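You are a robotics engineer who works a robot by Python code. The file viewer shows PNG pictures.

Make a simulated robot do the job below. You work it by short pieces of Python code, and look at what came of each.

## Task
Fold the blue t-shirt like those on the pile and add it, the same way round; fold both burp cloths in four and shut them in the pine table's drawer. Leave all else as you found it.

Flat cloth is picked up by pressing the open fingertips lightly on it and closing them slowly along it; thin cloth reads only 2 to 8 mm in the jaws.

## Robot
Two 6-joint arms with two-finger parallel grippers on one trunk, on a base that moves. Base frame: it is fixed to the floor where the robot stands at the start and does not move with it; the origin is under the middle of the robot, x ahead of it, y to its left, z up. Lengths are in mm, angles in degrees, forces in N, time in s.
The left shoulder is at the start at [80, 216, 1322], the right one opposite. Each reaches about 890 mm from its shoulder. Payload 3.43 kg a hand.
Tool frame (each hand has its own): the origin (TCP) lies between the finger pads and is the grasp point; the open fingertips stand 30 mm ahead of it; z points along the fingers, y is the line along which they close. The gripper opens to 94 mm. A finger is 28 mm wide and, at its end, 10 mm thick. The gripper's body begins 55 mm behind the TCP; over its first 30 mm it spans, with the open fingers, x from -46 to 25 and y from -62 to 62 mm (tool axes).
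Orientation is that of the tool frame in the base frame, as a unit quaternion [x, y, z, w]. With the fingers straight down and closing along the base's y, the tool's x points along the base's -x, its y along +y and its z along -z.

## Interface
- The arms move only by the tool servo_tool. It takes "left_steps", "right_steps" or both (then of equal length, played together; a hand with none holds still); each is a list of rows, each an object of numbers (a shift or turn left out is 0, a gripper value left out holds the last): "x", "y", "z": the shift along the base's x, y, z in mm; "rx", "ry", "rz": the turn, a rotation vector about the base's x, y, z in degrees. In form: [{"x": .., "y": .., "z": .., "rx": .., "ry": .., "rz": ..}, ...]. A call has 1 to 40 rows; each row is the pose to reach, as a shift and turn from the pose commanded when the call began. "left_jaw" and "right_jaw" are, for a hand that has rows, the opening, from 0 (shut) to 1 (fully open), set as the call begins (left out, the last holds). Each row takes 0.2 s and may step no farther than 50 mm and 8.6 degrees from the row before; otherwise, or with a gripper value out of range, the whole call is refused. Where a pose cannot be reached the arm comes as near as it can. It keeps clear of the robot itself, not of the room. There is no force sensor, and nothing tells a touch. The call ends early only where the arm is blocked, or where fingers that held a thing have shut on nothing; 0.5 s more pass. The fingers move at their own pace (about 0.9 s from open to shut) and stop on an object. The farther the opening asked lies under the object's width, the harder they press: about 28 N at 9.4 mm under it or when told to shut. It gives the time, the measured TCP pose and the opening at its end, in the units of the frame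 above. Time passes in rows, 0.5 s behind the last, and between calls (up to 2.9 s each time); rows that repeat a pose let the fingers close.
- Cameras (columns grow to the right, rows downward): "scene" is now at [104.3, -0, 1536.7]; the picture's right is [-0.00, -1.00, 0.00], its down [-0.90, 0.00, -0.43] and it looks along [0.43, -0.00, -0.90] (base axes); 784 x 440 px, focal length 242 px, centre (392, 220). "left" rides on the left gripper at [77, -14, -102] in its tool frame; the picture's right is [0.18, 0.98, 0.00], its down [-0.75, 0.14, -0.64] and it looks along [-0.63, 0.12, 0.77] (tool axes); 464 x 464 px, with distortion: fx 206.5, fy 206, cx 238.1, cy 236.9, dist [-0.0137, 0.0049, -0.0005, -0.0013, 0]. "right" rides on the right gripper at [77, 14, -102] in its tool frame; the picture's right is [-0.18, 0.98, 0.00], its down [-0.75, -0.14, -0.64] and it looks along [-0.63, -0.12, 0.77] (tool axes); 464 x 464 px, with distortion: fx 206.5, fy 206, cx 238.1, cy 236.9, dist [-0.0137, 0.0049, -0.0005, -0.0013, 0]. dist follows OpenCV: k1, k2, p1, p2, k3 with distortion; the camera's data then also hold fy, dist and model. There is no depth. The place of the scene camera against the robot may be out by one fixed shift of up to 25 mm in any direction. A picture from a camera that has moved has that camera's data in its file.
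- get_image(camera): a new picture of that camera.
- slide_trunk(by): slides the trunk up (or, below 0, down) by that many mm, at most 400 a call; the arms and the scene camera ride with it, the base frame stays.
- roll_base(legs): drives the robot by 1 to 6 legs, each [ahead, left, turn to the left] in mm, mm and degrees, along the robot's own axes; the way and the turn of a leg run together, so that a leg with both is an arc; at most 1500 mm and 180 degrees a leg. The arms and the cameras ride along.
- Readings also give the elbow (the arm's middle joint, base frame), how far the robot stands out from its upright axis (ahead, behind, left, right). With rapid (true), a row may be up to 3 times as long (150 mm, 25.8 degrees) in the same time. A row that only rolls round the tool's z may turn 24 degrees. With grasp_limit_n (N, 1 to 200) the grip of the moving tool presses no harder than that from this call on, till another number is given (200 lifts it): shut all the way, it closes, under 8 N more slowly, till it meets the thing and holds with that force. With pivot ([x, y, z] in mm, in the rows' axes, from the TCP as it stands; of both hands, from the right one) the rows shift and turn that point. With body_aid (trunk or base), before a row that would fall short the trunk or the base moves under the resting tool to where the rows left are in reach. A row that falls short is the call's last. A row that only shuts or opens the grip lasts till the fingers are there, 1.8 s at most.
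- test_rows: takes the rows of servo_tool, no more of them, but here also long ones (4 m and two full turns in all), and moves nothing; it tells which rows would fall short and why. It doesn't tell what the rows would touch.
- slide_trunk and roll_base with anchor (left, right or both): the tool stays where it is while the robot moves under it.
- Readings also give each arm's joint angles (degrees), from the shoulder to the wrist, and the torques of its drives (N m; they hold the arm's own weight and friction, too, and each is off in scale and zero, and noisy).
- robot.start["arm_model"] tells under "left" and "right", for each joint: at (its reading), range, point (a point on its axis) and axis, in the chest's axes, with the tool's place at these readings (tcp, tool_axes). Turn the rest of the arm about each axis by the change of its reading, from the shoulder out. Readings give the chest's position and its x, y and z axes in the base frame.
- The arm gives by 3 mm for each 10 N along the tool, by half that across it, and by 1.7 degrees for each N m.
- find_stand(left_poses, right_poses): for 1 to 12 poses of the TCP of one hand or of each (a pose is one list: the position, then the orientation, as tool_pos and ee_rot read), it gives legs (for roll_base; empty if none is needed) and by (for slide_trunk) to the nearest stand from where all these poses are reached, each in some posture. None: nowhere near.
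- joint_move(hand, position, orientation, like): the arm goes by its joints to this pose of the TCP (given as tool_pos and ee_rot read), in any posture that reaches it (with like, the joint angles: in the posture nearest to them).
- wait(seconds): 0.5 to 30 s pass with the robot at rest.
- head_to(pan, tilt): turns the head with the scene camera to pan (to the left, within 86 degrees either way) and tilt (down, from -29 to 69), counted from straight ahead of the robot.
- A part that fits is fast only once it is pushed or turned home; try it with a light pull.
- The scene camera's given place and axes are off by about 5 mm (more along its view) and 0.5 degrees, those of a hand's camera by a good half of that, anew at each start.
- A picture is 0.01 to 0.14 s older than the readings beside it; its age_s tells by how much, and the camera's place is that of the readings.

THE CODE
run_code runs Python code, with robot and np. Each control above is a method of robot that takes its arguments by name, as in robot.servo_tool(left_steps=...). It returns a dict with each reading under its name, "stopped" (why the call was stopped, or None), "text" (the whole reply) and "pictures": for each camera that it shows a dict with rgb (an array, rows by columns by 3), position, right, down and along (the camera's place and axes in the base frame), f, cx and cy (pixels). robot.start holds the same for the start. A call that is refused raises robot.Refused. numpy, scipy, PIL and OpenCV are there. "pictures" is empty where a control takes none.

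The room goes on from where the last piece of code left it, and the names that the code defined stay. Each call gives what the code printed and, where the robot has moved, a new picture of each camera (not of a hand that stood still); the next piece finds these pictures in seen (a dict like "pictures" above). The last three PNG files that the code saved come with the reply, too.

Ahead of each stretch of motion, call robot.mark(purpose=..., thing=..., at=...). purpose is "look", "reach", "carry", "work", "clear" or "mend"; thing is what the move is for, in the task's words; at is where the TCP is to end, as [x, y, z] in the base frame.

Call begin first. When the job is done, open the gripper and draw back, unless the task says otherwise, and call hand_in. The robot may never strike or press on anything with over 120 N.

Request:
begin()

```text
The code runs in /workdir/runs/start0.
time_s: 0.0
left_tool_pos: [545.5, 192.4, 878.2]
left_ee_rot: [0.0, 1.0, 0.0, 0.0]
left_gripper_width: 94.0
left_joint angles: [-2.9, 20.0, 0.0, 92.9, 0.0, -112.9, 2.8]
left_joint torques: [0.26, 14.69, 0.37, 5.78, 0.07, -0.1, -0.04]
left_elbow: [239.0, 208.0, 994.0]
right_tool_pos: [467.8, -220.7, 861.1]
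right_ee_rot: [0.001, 1.0, -0.001, -0.002]
right_gripper_width: 94.0
right_joint angles: [0.7, 7.6, 0.0, 107.1, -0.1, -114.9, -0.7]
right_joint torques: [-0.14, 11.41, 0.22, 6.68, -0.02, -0.08, 0.01]
right_elbow: [164.0, -217.0, 967.0]
trunk travel left (down, up): [-653.0, 187.0]
robot x, y, heading: [1.4, -2.2, 0.1]
stands out: [590.0, 330.0, 300.0, 300.0]
chest position: [0.3, 0.0, 1321.5]
chest axes: [[1.0, 0.0, -0.0002], [0.0, 1.0, 0.0], [0.0002, 0.0, 1.0]]
head pan, tilt: [0.0, 64.3]
at 0 s; pictures: scene, right, left
```

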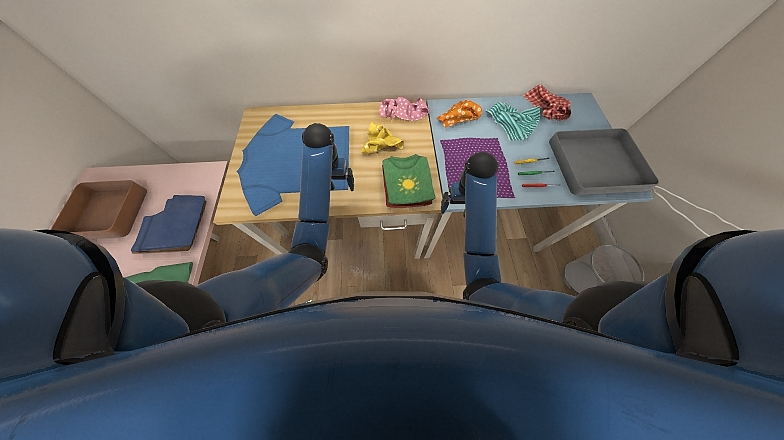

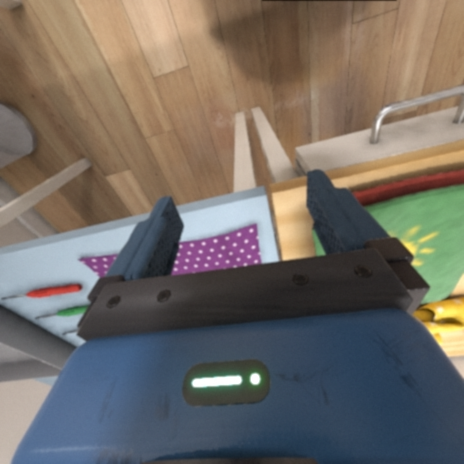

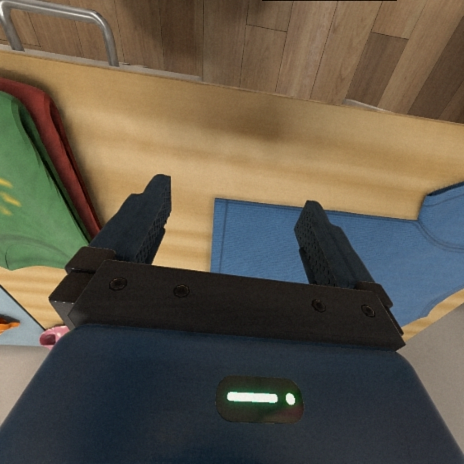

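```python
from PIL import Image
import cv2, json
print(robot.start.keys())
for k,v in robot.start.items():
    if k not in('pictures',): print(k, v)
P=robot.start['pictures']
for c in P: print(c,{k:v for k,v in P[c].items() if k!='rgb'})
def crop(p,box,s,name):
    im=Image.fromarray(p['rgb'] if isinstance(p,dict) else p).crop(box)
    im=im.resize((int(im.width*s),int(im.height*s)),Image.LANCZOS); im.save(name)
crop(P['scene'],(200,70,460,260),5,'a.png')
crop(P['scene'],(410,70,680,260),5,'b.png')
crop(P['scene'],(30,140,260,300),5,'c.png')
```

```text
dict_keys(['stopped', 'text', 'time_s', 'left_tool_pos', 'left_ee_rot', 'left_gripper_width', 'left_joint angles', 'left_joint torques', 'left_elbow', 'right_tool_pos', 'right_ee_rot', 'right_gripper_width', 'right_joint angles', 'right_joint torques', 'right_elbow', 'trunk travel left (down, up)', 'robot x, y, heading', 'stands out', 'chest position', 'chest axes', 'head pan, tilt', 'pictures', 'arm_model'])
stopped None
text time_s: 0.0
left_tool_pos: [545.5, 192.4, 878.2]
left_ee_rot: [0.0, 1.0, 0.0, 0.0]
left_gripper_width: 94.0
left_joint angles: [-2.9, 20.0, 0.0, 92.9, 0.0, -112.9, 2.8]
left_joint torques: [0.26, 14.69, 0.37, 5.78, 0.07, -0.1, -0.04]
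left_elbow: [239.0, 208.0, 994.0]
right_tool_pos: [467.8, -220.7, 861.1]
right_ee_rot: [0.001, 1.0, -0.001, -0.002]
right_gripper_width: 94.0
right_joint angles: [0.7, 7.6, 0.0, 107.1, -0.1, -114.9, -0.7]
right_joint torques: [-0.14, 11.41, 0.22, 6.68, -0.02, -0.08, 0.01]
right_elbow: [164.0, -217.0, 967.0]
trunk travel left (down, up): [-653.0, 187.0]
robot x, y, heading: [1.4, -2.2, 0.1]
stands out: [590.0, 330.0, 300.0, 300.0]
chest position: [0.3, 0.0, 1321.5]
chest axes: [[1.0, 0.0, -0.0002], [0.0, 1.0, 0.0], [0.0002, 0.0, 1.0]]
head pan, tilt: [0.0, 64.3]
time_s 0.0
left_tool_pos [545.5, 192.4, 878.2]
left_ee_rot [0.0, 1.0, 0.0, 0.0]
left_gripper_width 94.0
left_joint angles [-2.9, 20.0, 0.0, 92.9, 0.0, -112.9, 2.8]
left_joint torques [0.26, 14.69, 0.37, 5.78, 0.07, -0.1, -0.04]
left_elbow [239.0, 208.0, 994.0]
right_tool_pos [467.8, -220.7, 861.1]
right_ee_rot [0.001, 1.0, -0.001, -0.002]
right_gripper_width 94.0
right_joint angles [0.7, 7.6, 0.0, 107.1, -0.1, -114.9, -0.7]
right_joint torques [-0.14, 11.41, 0.22, 6.68, -0.02, -0.08, 0.01]
right_elbow [164.0, -217.0, 967.0]
trunk travel left (down, up) [-653.0, 187.0]
robot x, y, heading [1.4, -2.2, 0.1]
stands out [590.0, 330.0, 300.0, 300.0]
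chest position [0.3, 0.0, 1321.5]
chest axes [[1.0, 0.0, -0.0002], [0.0, 1.0, 0.0], [0.0002, 0.0, 1.0]]
head pan, tilt [0.0, 64.3]
arm_model {'left': {'at': [-2.86, 20.05, 0.0, 92.87, 0.0, -112.92, 2.85], 'range': [[-107.0, 107.0], [-66.0, 124.0], [0.0, 0.0], [2.0, 147.0], [-164.0, 164.0], [-115.0, 115.0], [-172.0, 172.0]], 'point': [[79.7, 215.6, 102.1], [79.7, 215.6, 0.2], [116.9, 213.8, -101.9], [238.6, 207.7, -327.5], [346.5, 202.3, -322.0], [545.1, 192.4, -237.9], [545.1, 192.4, -307.9]], 'axis': [[-0.0002, 0.0, 1.0], [-0.0499, -0.9988, 0.0], [0.0, 0.0, 0.0], [-0.0499, -0.9988, 0.0], [-0.9198, 0.0459, -0.3896], [-0.0499, -0.9988, -0.0001], [-0.0002, 0.0, 1.0]], 'slides': [False, False, False, False, False, False, False], 'tcp': [545.1, 192.4, -442.9], 'tool_axes': [[-1.0, 0.0002, -0.0002], [0.0002, 1.0, 0.0], [0.0002, 0.0, -1.0]]}, 'right': {'at': [0.69, 7.55, 0.0, 107.15, -0.11, -114.88, -0.69], 'range': [[-107.0, 107.0], [-66.0, 124.0], [0.0, 0.0], [2.0, 147.0], [-164.0, 164.0], [-115.0, 115.0], [-172.0, 172.0]], 'point': [[79.7, -215.6, 102.1], [79.7, -215.6, 0.2], [94.0, -215.8, -107.6], [164.1, -216.6, -354.2], [271.9, -217.9, -345.3], [468.0, -220.3, -255.0], [467.8, -220.4, -325.0]], 'axis': [[0.0002, 0.0, -1.0], [-0.0121, -0.9999, 0.0], [0.0, 0.0, 0.0], [-0.0121, -0.9999, 0.0], [0.9083, -0.011, 0.4181], [-0.0129, -0.9999, 0.0017], [-0.0028, -0.0017, -1.0]], 'slides': [False, False, False, False, False, False, False], 'tcp': [467.4, -220.7, -460.0], 'tool_axes': [[-1.0, 0.0009, 0.0028], [0.0009, 1.0, -0.0017], [-0.0028, -0.0017, -1.0]]}}
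scene {'position': array([ 104.3,   -0. , 1536.7]), 'right': array([-3.e-04, -1.e+00,  0.e+00]), 'down': array([-9.013e-01,  3.000e-04, -4.331e-01]), 'along': array([ 4.331e-01, -1.000e-04, -9.013e-01]), 'f': 241.6, 'cx': 392.0, 'cy': 220.0, 'age_s': 0.02}
right {'position': array([ 392.3, -205.6,  963.1]), 'right': array([ 1.839e-01,  9.829e-01, -6.000e-04]), 'down': array([ 0.7564, -0.1411,  0.6387]), 'along': array([ 0.6278, -0.1179, -0.7694]), 'f': 206.5, 'cx': 238.1, 'cy': 236.9, 'fy': 206.0, 'dist': array([-0.0137,  0.0049, -0.0005, -0.0013,  0.    ]), 'model': 'radial', 'age_s': 0.035}
left {'position': array([467.6, 175.9, 979.3]), 'right': array([-0.1852,  0.9826,  0.0019]), 'down': array([0.7544, 0.141 , 0.6411]), 'along': array([ 0.6298,  0.1202, -0.7674]), 'f': 206.5, 'cx': 238.1, 'cy': 236.9, 'fy': 206.0, 'dist': array([-0.0137,  0.0049, -0.0005, -0.0013,  0.    ]), 'model': 'radial', 'age_s': 0.045}
at 0 s; pictures: a.png, b.png, c.png
```

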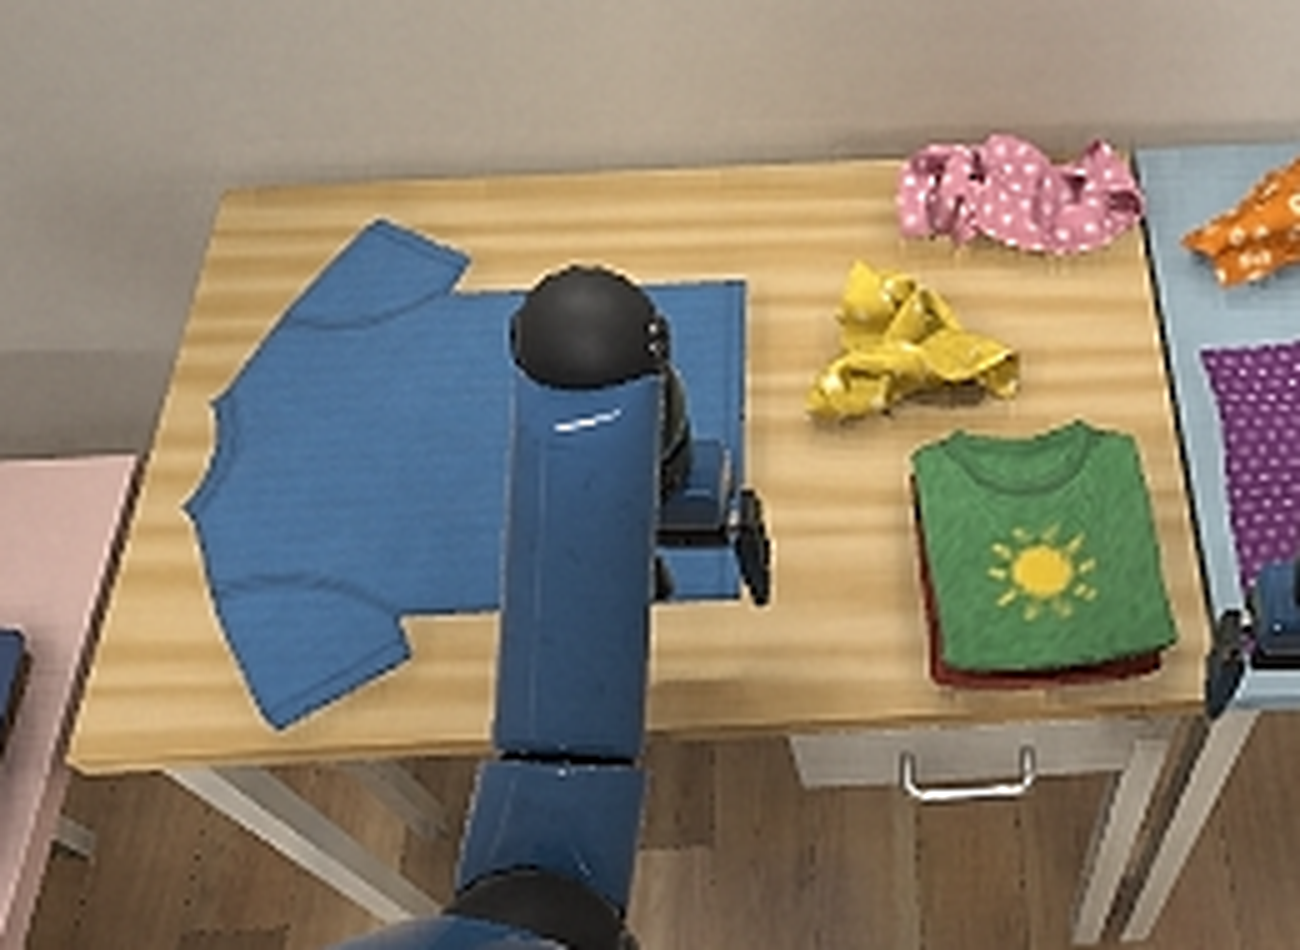

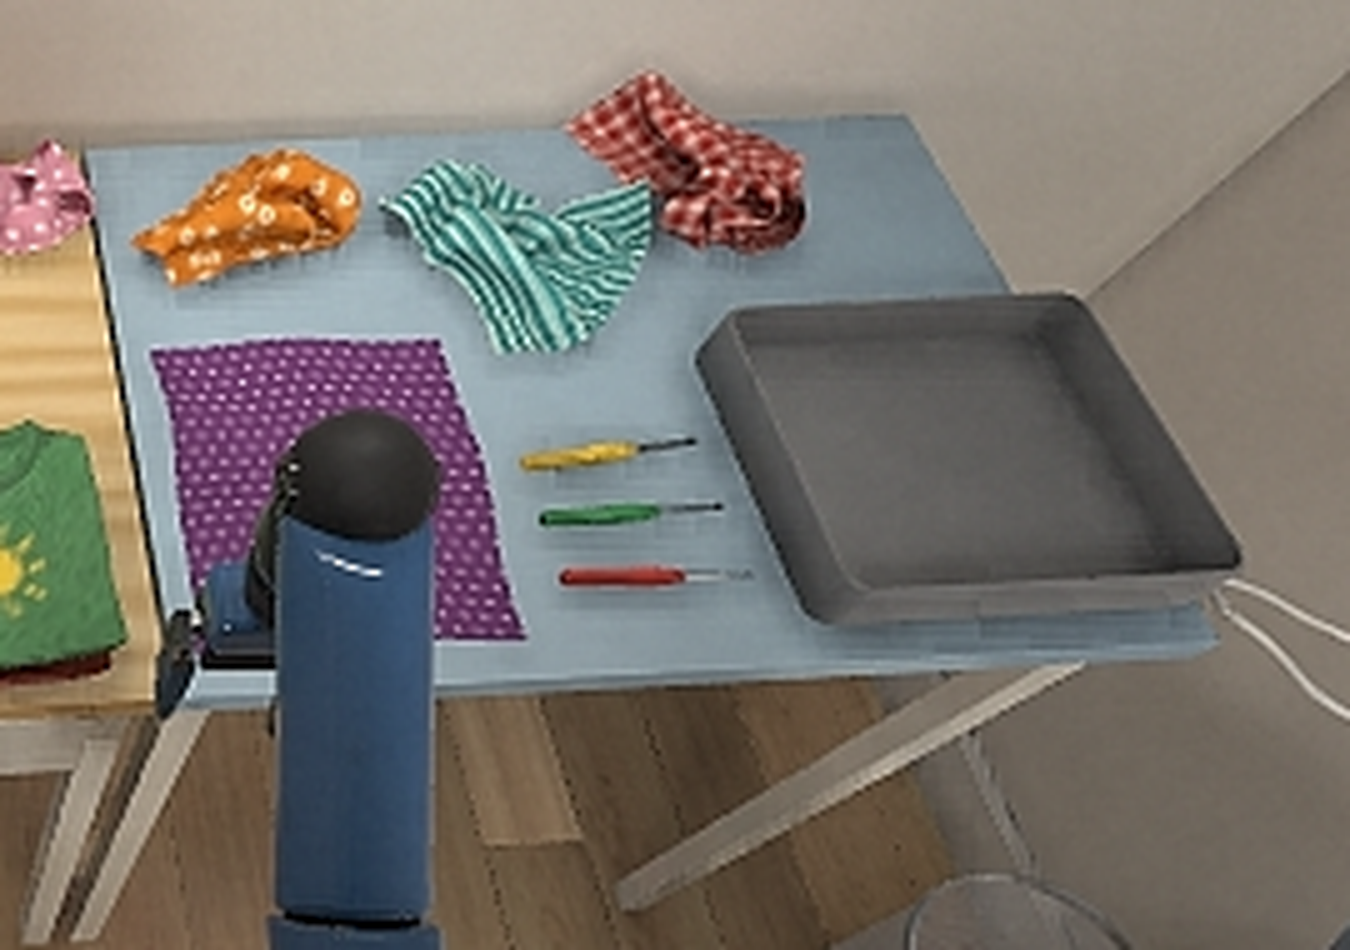

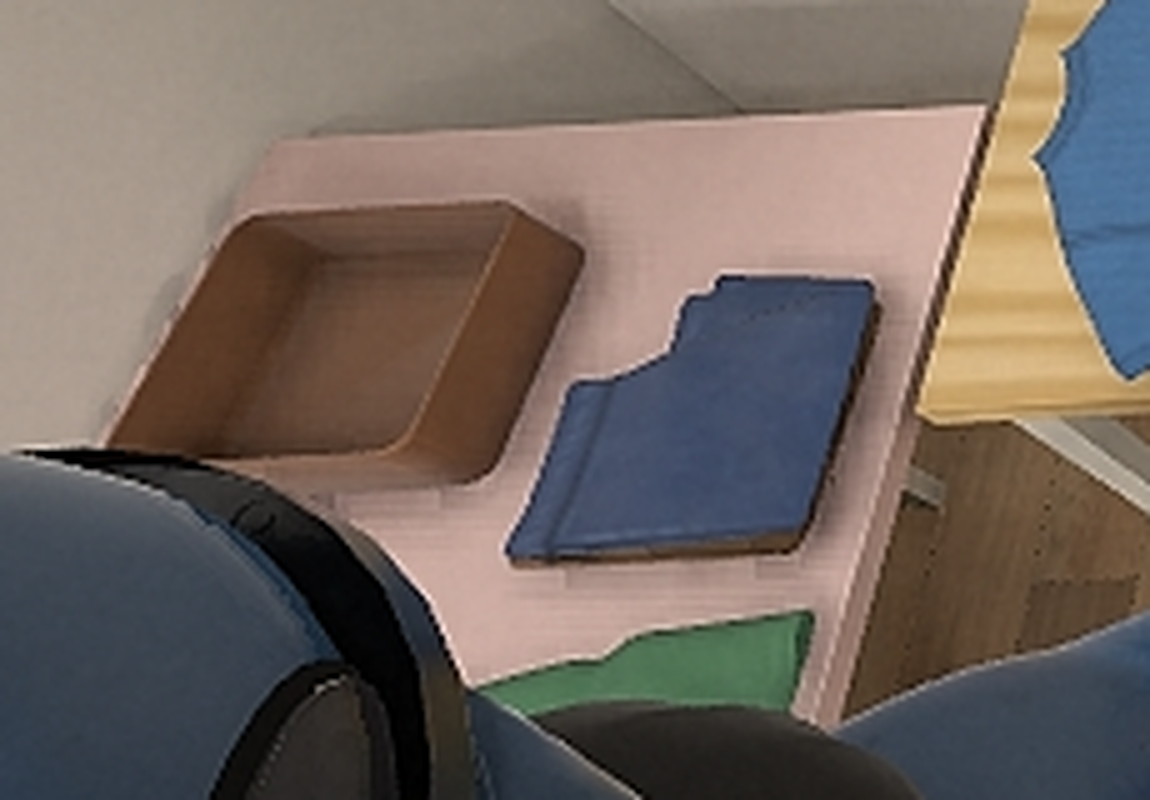

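```python
robot.mark(purpose="look", thing="burp cloths", at=[545,192,878])
r=robot.head_to(pan=70,tilt=50)
print(r['text'])
p=robot.get_image(camera='scene')
print(p.keys())
S1=p['pictures']['scene']
crop(S1,(0,0,784,440),2,'a.png')
```

```text
time_s: 1.8
left_tool_pos: [545.5, 192.4, 878.2]
left_ee_rot: [0.0, 1.0, 0.0, 0.0]
left_gripper_width: 94.0
left_joint angles: [-2.9, 20.0, 0.0, 92.9, 0.0, -112.9, 2.8]
left_joint torques: [0.66, 13.97, 0.74, 5.69, -0.04, -0.06, 0.07]
left_elbow: [239.0, 208.0, 994.0]
right_tool_pos: [467.8, -220.7, 861.1]
right_ee_rot: [0.0, 1.0, -0.001, -0.002]
right_gripper_width: 94.0
right_joint angles: [0.7, 7.6, 0.0, 107.2, -0.1, -114.9, -0.7]
right_joint torques: [-0.13, 11.21, 0.21, 6.61, -0.03, -0.06, -0.01]
right_elbow: [164.0, -217.0, 967.0]
trunk travel left (down, up): [-653.0, 187.0]
robot x, y, heading: [1.4, -2.2, 0.1]
stands out: [590.0, 330.0, 300.0, 300.0]
chest position: [0.3, 0.0, 1321.5]
chest axes: [[1.0, 0.0, -0.0002], [0.0, 1.0, 0.0], [0.0002, 0.0, 1.0]]
head pan, tilt: [70.1, 50.0]
dict_keys(['stopped', 'text', 'taken', 'pictures'])
at 2 s; pictures: scene, a.png
```

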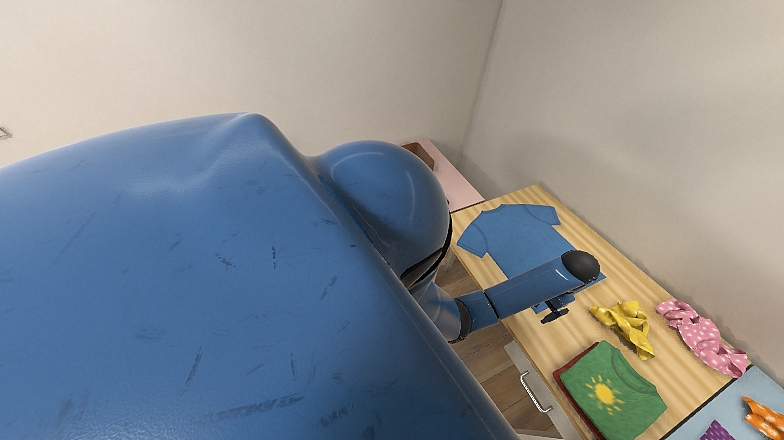

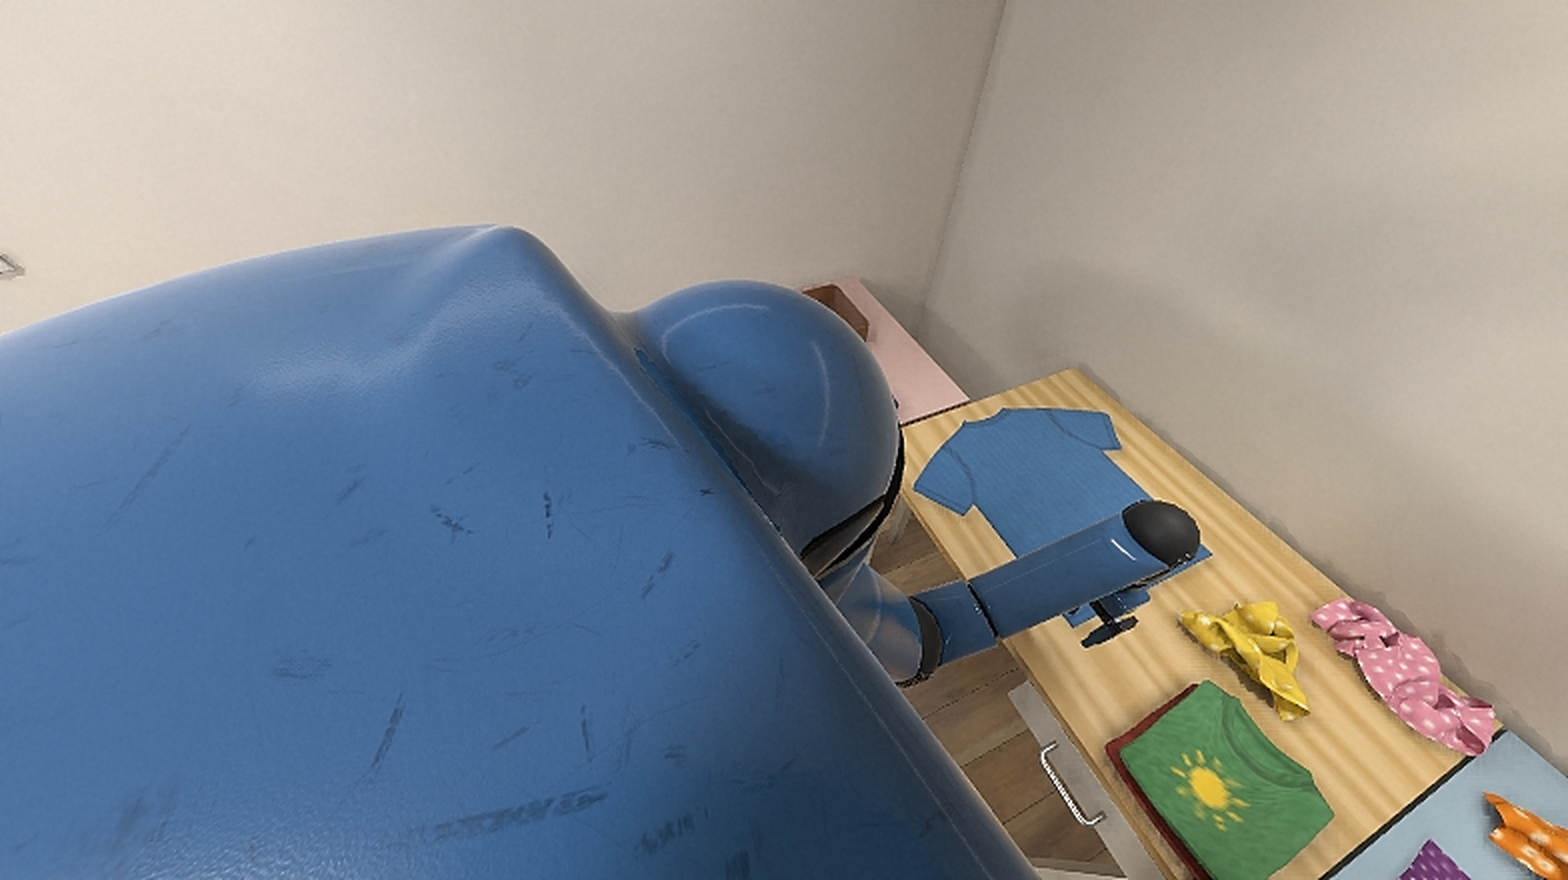

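```python
def avg_img(cam,n=6):
    ps=[robot.get_image(camera=cam)['pictures'][cam] for i in range(n)]
    p=dict(ps[0]); p['rgb']=np.clip(np.mean([q['rgb'].astype(float) for q in ps],0),0,255).astype(np.uint8)
    return p
S1=avg_img('scene')
print({k:v for k,v in S1.items() if k!='rgb'})
crop(S1,(540,270,784,440),6,'a.png')
```

```text
{'position': array([  62.9,   89.6, 1557.9]), 'right': array([ 9.401e-01, -3.410e-01, -2.000e-04]), 'down': array([-0.2614, -0.7204, -0.6424]), 'along': array([ 0.2189,  0.604 , -0.7663]), 'f': 241.6, 'cx': 392.0, 'cy': 220.0, 'age_s': 0.025}
at 2 s; pictures: a.png
```

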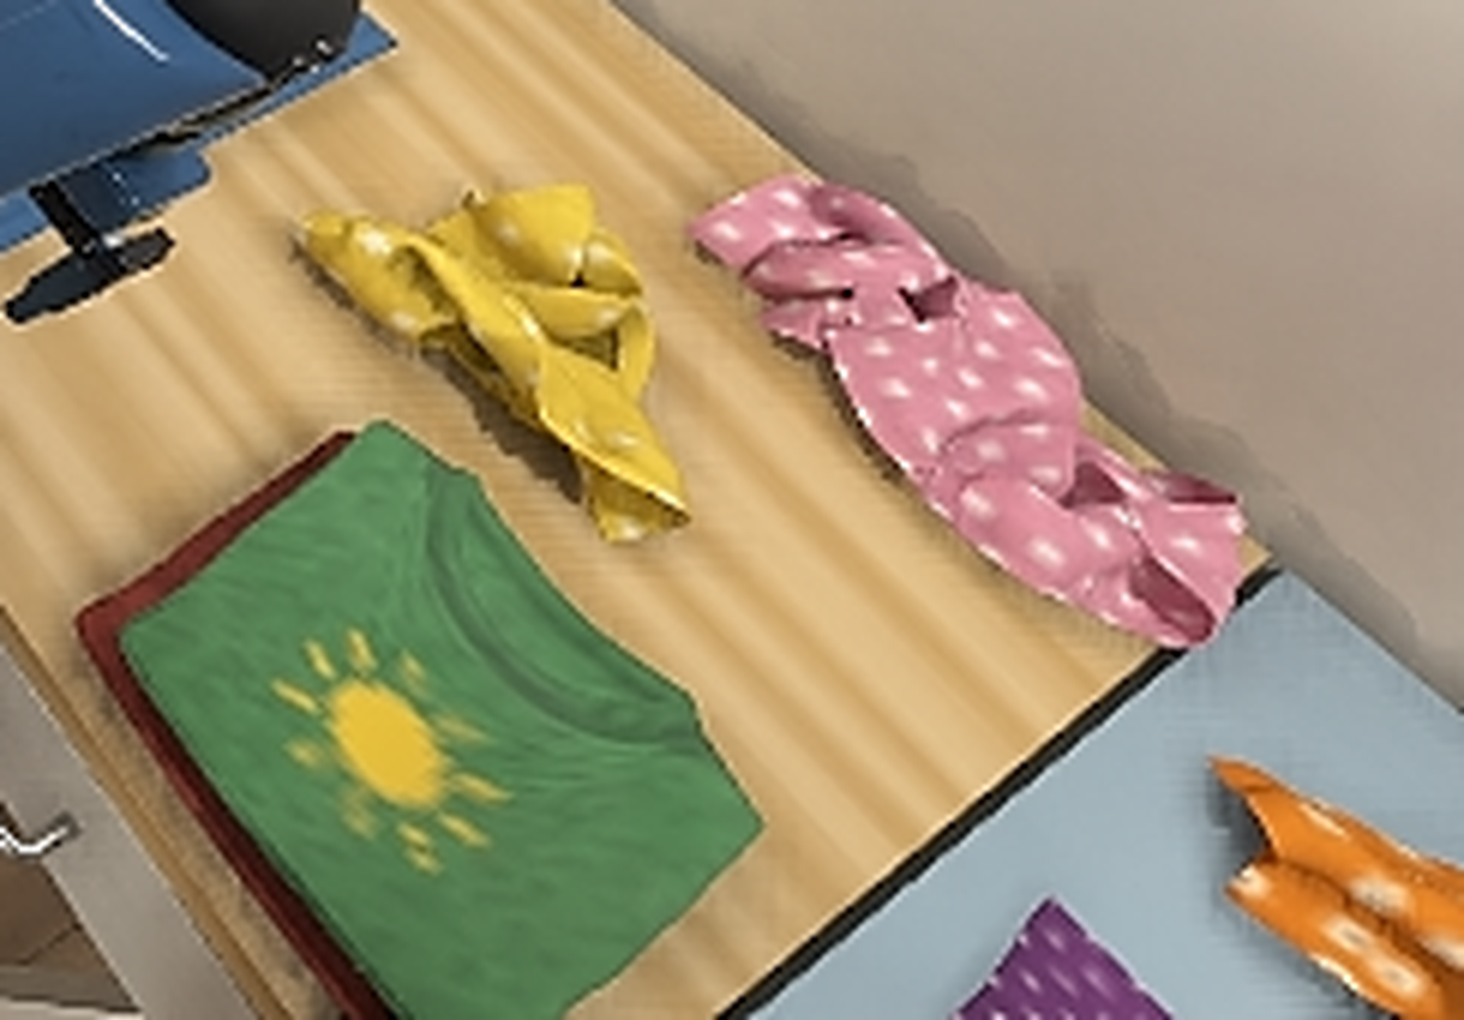

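```python
def Kd(p):
    K=np.array([[p['f'],0,p['cx']],[0,p.get('fy',p['f']),p['cy']],[0,0,1.]]); d=np.array(p.get('dist',np.zeros(5)),float); return K,d
def Rm(p): return np.array([p['right'],p['down'],p['along']],float)
def ray(p,u,v):
    K,d=Kd(p); x,y=cv2.undistortPoints(np.array([[[u,v]]],float),K,d)[0,0]
    r=np.array([x,y,1.])@Rm(p); return np.array(p['position'],float), r/np.linalg.norm(r)
def onz(p,u,v,z):
    o,r=ray(p,u,v); return o+r*(z-o[2])/r[2]
def proj(p,X):
    K,d=Kd(p); X=np.atleast_2d(X).astype(float); c=(X-p['position'])@Rm(p).T
    return cv2.projectPoints(c,np.zeros(3),np.zeros(3),K,d)[0][:,0]
def tri(*obs):
    A=np.zeros((3,3));b=np.zeros(3);rs=[]
    for p,u,v in obs:
        o,r=ray(p,u,v);M=np.eye(3)-np.outer(r,r);A+=M;b+=M@o;rs.append((o,M))
    X=np.linalg.solve(A,b); return X,[round(float(np.linalg.norm(M@(X-o))),1) for o,M in rs]
np.set_printoptions(precision=1,suppress=True)
S0=P['scene'];L0=P['left'];R0=P['right']
print('shirt hem near corner',tri((S0,200+743/5,70+597/5),(L0,215.5,198)))
print('armpit near',tri((S0,200+402/5,70+616/5),(L0,417,220)))
print('table junction',tri((S0,200+1210/5,70+700/5),(R0,269,186)))
print('handle',tri((S0,200+908/5,70+755/5),(L0,113,65)))
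print('handle',tri((S0,200+908/5,70+755/5),(R0,458,122)))
robot.mark(purpose="look", thing="burp cloths", at=[545,192,878])
r=robot.head_to(pan=15,tilt=20)
S2=avg_img('scene')
print({k:v for k,v in S2.items() if k!='rgb'})
crop(S2,(440,260,784,440),4.5,'a.png')
```

```text
shirt hem near corner (array([612. , 170.2, 739.5]), [6.8, 6.8])
armpit near (array([564.7, 400.9, 792.2]), [4.1, 4.1])
table junction (array([ 520.8, -188.4,  731.9]), [10.6, 10.6])
handle (array([496.1,  43.6, 699.9]), [6.7, 6.7])
handle (array([494.5,  38.7, 697.6]), [7.9, 7.9])
{'position': array([ 146.3,   30.9, 1615.7]), 'right': array([ 0.3, -1. , -0. ]), 'down': array([-0.3, -0.1, -0.9]), 'along': array([ 0.9,  0.2, -0.3]), 'f': 241.6, 'cx': 392.0, 'cy': 220.0, 'age_s': 0.026}
at 3 s; pictures: scene, a.png
```

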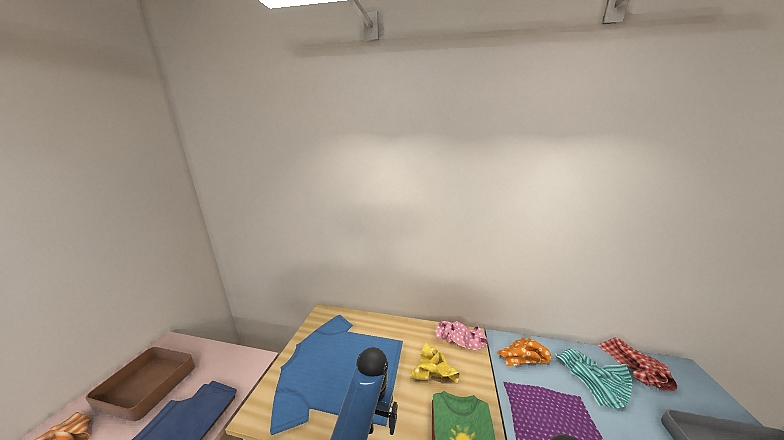

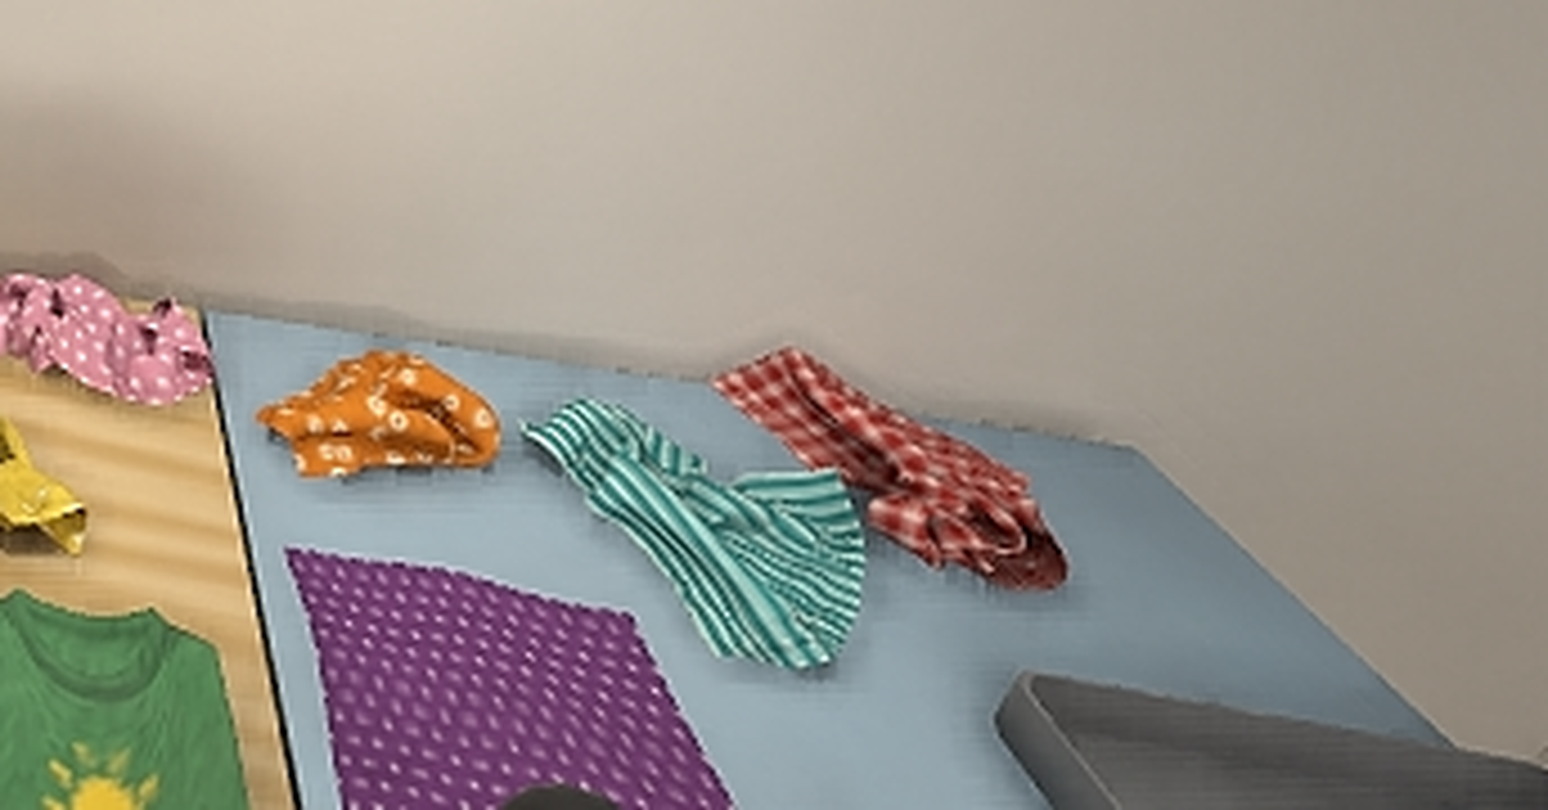

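```python
from PIL import ImageDraw
def topview(p,z,x0,x1,y0,y1,s=1.0,name=None,grid=50,interp=cv2.INTER_CUBIC):
    # rows: x from x1 (top) to x0 ; cols: y from y1 (left) to y0
    H=int((x1-x0)*s);W=int((y1-y0)*s)
    xs=x1-(np.arange(H)+.5)/s; ys=y1-(np.arange(W)+.5)/s
    X,Y=np.meshgrid(xs,ys,indexing='ij')
    pts=np.stack([X,Y,np.full_like(X,z)],-1).reshape(-1,3)
    c=(pts-p['position'])@Rm(p).T
    K,d=Kd(p); a=c[:,0]/c[:,2];b=c[:,1]/c[:,2];r2=a*a+b*b
    k=1+d[0]*r2+d[1]*r2*r2+d[4]*r2**3
    a2=a*k+2*d[2]*a*b+d[3]*(r2+2*a*a); b2=b*k+d[2]*(r2+2*b*b)+2*d[3]*a*b
    u=K[0,0]*a2+K[0,2];v=K[1,1]*b2+K[1,2]
    bad=(c[:,2]<=0)|(r2>6);u[bad]=-10;v[bad]=-10
    im=cv2.remap(p['rgb'],u.reshape(H,W).astype(np.float32),v.reshape(H,W).astype(np.float32),interp)
    if name:
        I=Image.fromarray(im).convert('RGB');D=ImageDraw.Draw(I,'RGBA')
        if grid:
            for x in range(int(np.ceil(x0/grid))*grid,int(x1)+1,grid):
                r=(x1-x)*s;D.line([(0,r),(W,r)],fill=(255,255,255,70));D.text((2,r-11),str(x),fill=(255,0,0,255))
            for y in range(int(np.ceil(y0/grid))*grid,int(y1)+1,grid):
                cc=(y1-y)*s;D.line([(cc,0),(cc,H)],fill=(255,255,255,70));D.text((cc+2,2),str(y),fill=(255,0,0,255))
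        I.save(name)
    return im
np.set_printoptions(precision=3,suppress=True)
topview(S0,735,400,1150,-300,800,1.3,'a.png')
topview(S2,735,400,1150,-1000,-100,1.5,'b.png')
topview(S2,735,100,1000,500,1500,1.2,'c.png')
```

```text
at 3 s; pictures: a.png, b.png, c.png
```

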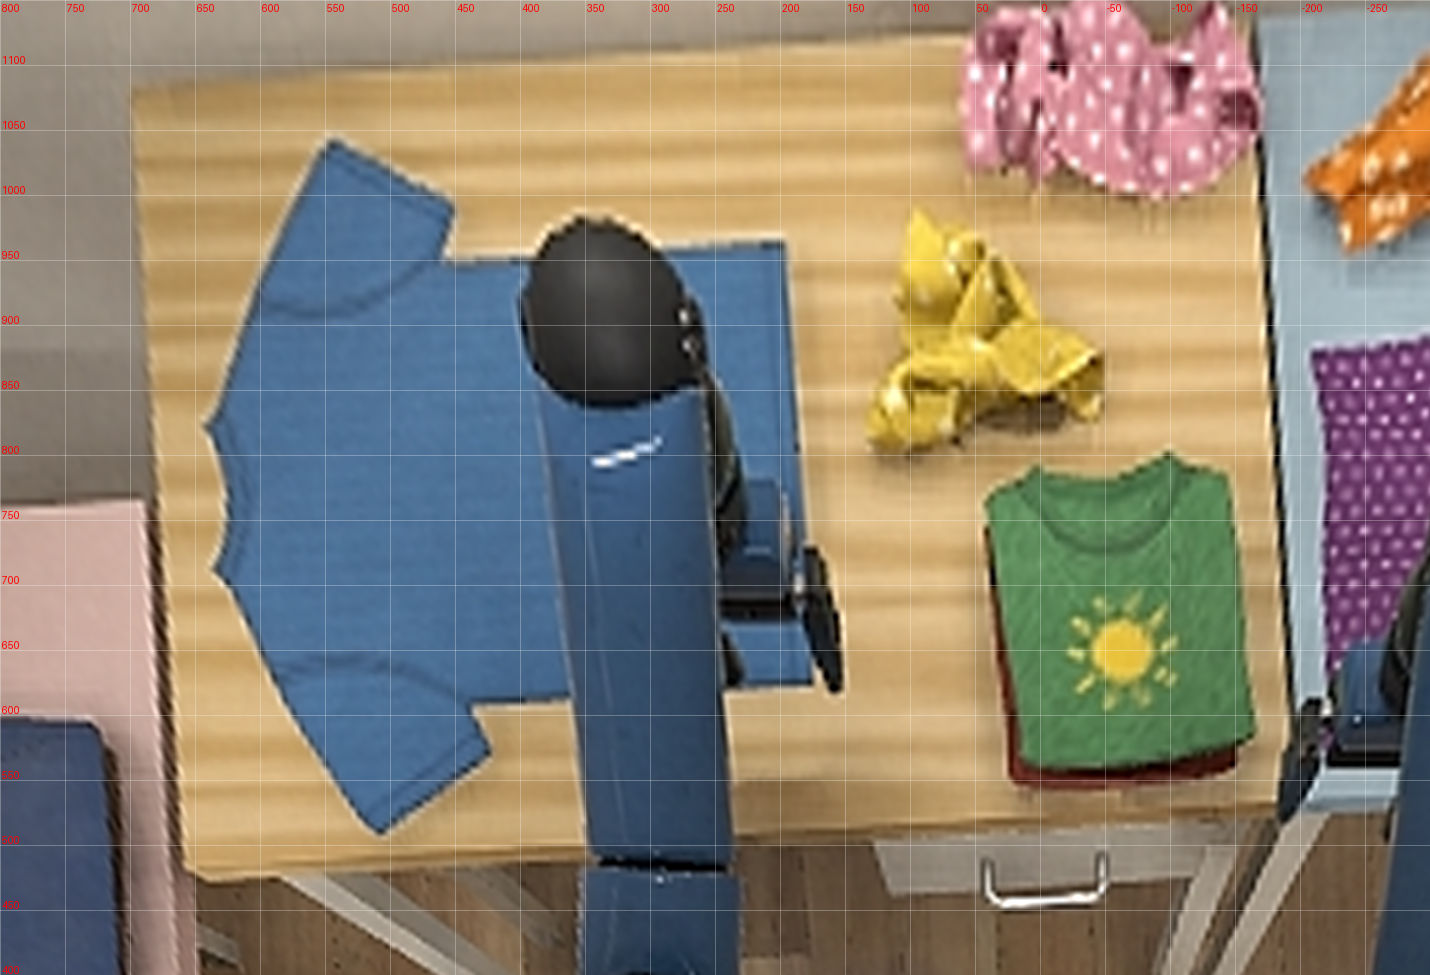

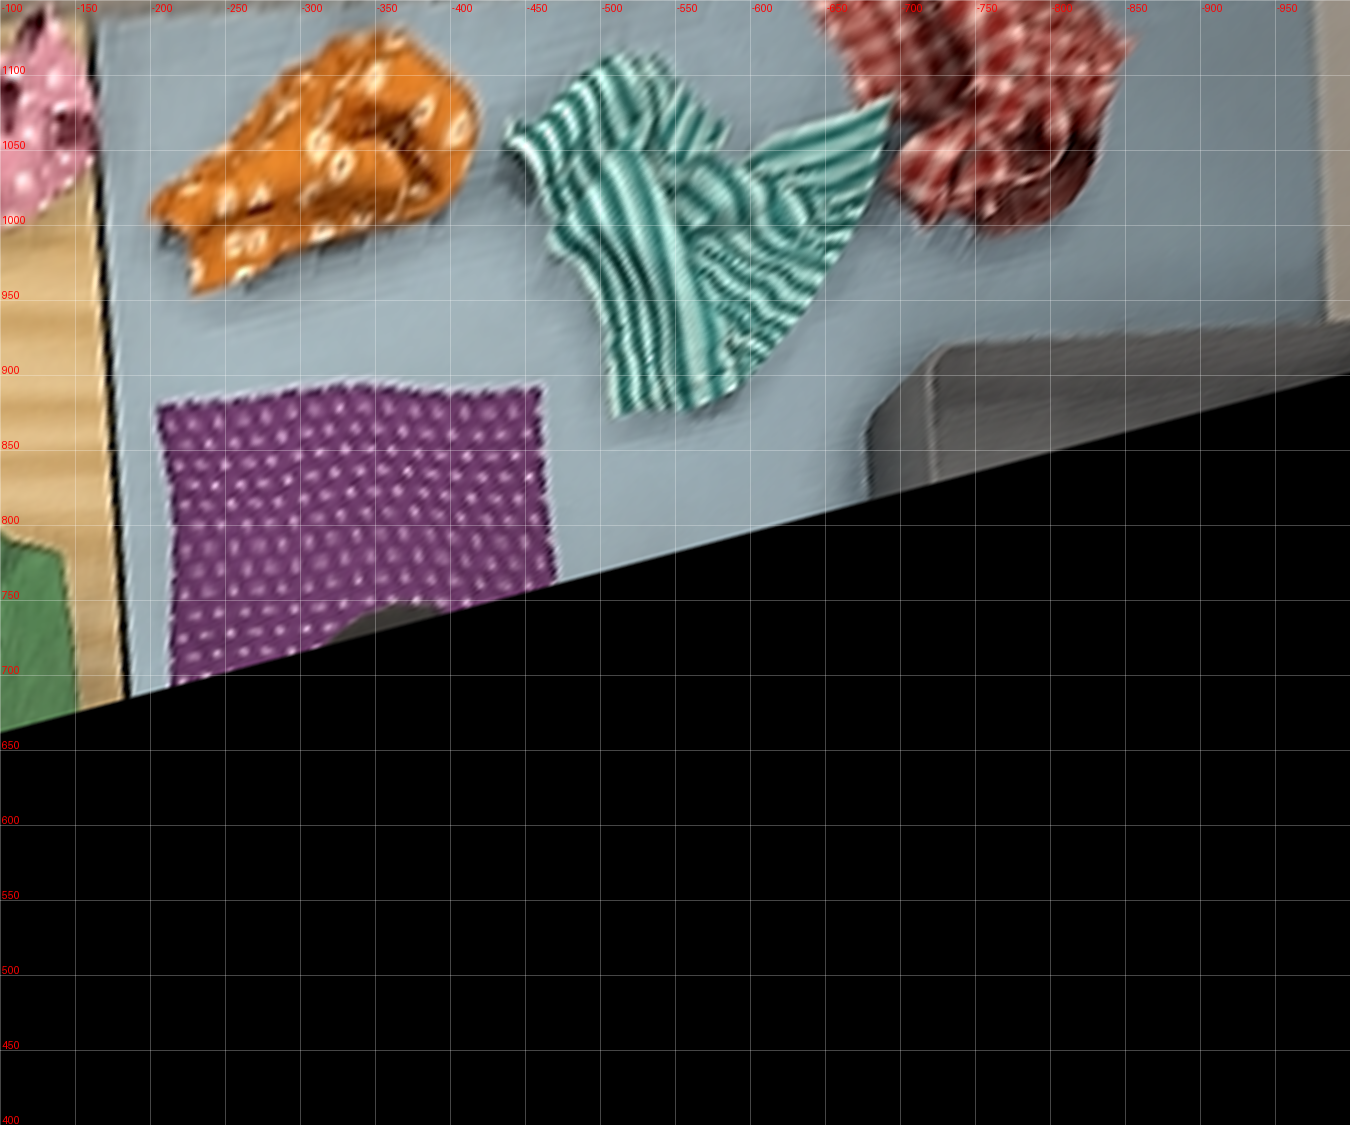

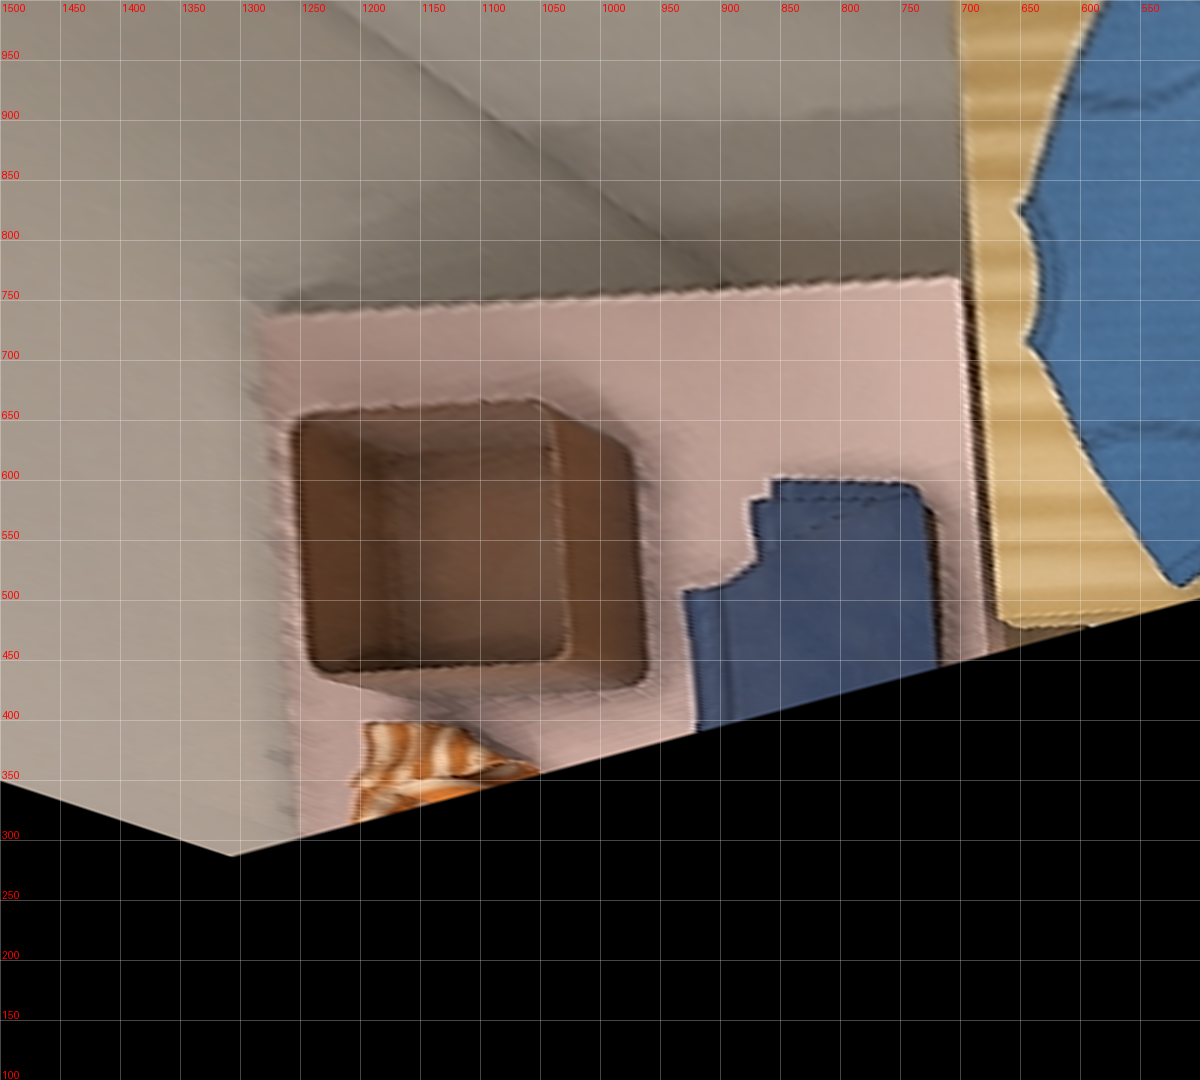

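```python
robot.mark(purpose="look", thing="burp cloths", at=[250,520,878])
r=robot.roll_base(legs=[[0,0,50]])
print(r['stopped'],r['robot x, y, heading'])
r=robot.head_to(pan=15,tilt=48)
S3=avg_img('scene')
print({k:v for k,v in S3.items() if k!='rgb'})
crop(S3,(0,0,784,440),2,'a.png')
topview(S3,735,-400,800,500,1400,1.1,'b.png')
```

```text
None [-0.7, 3.7, 49.5]
{'position': array([  61.8,  111.5, 1561.3]), 'right': array([ 0.903, -0.43 , -0.   ]), 'down': array([-0.32 , -0.671, -0.669]), 'along': array([ 0.288,  0.604, -0.743]), 'f': 241.6, 'cx': 392.0, 'cy': 220.0, 'age_s': 0.017}
at 8 s; pictures: scene, right, left, a.png, b.png
```

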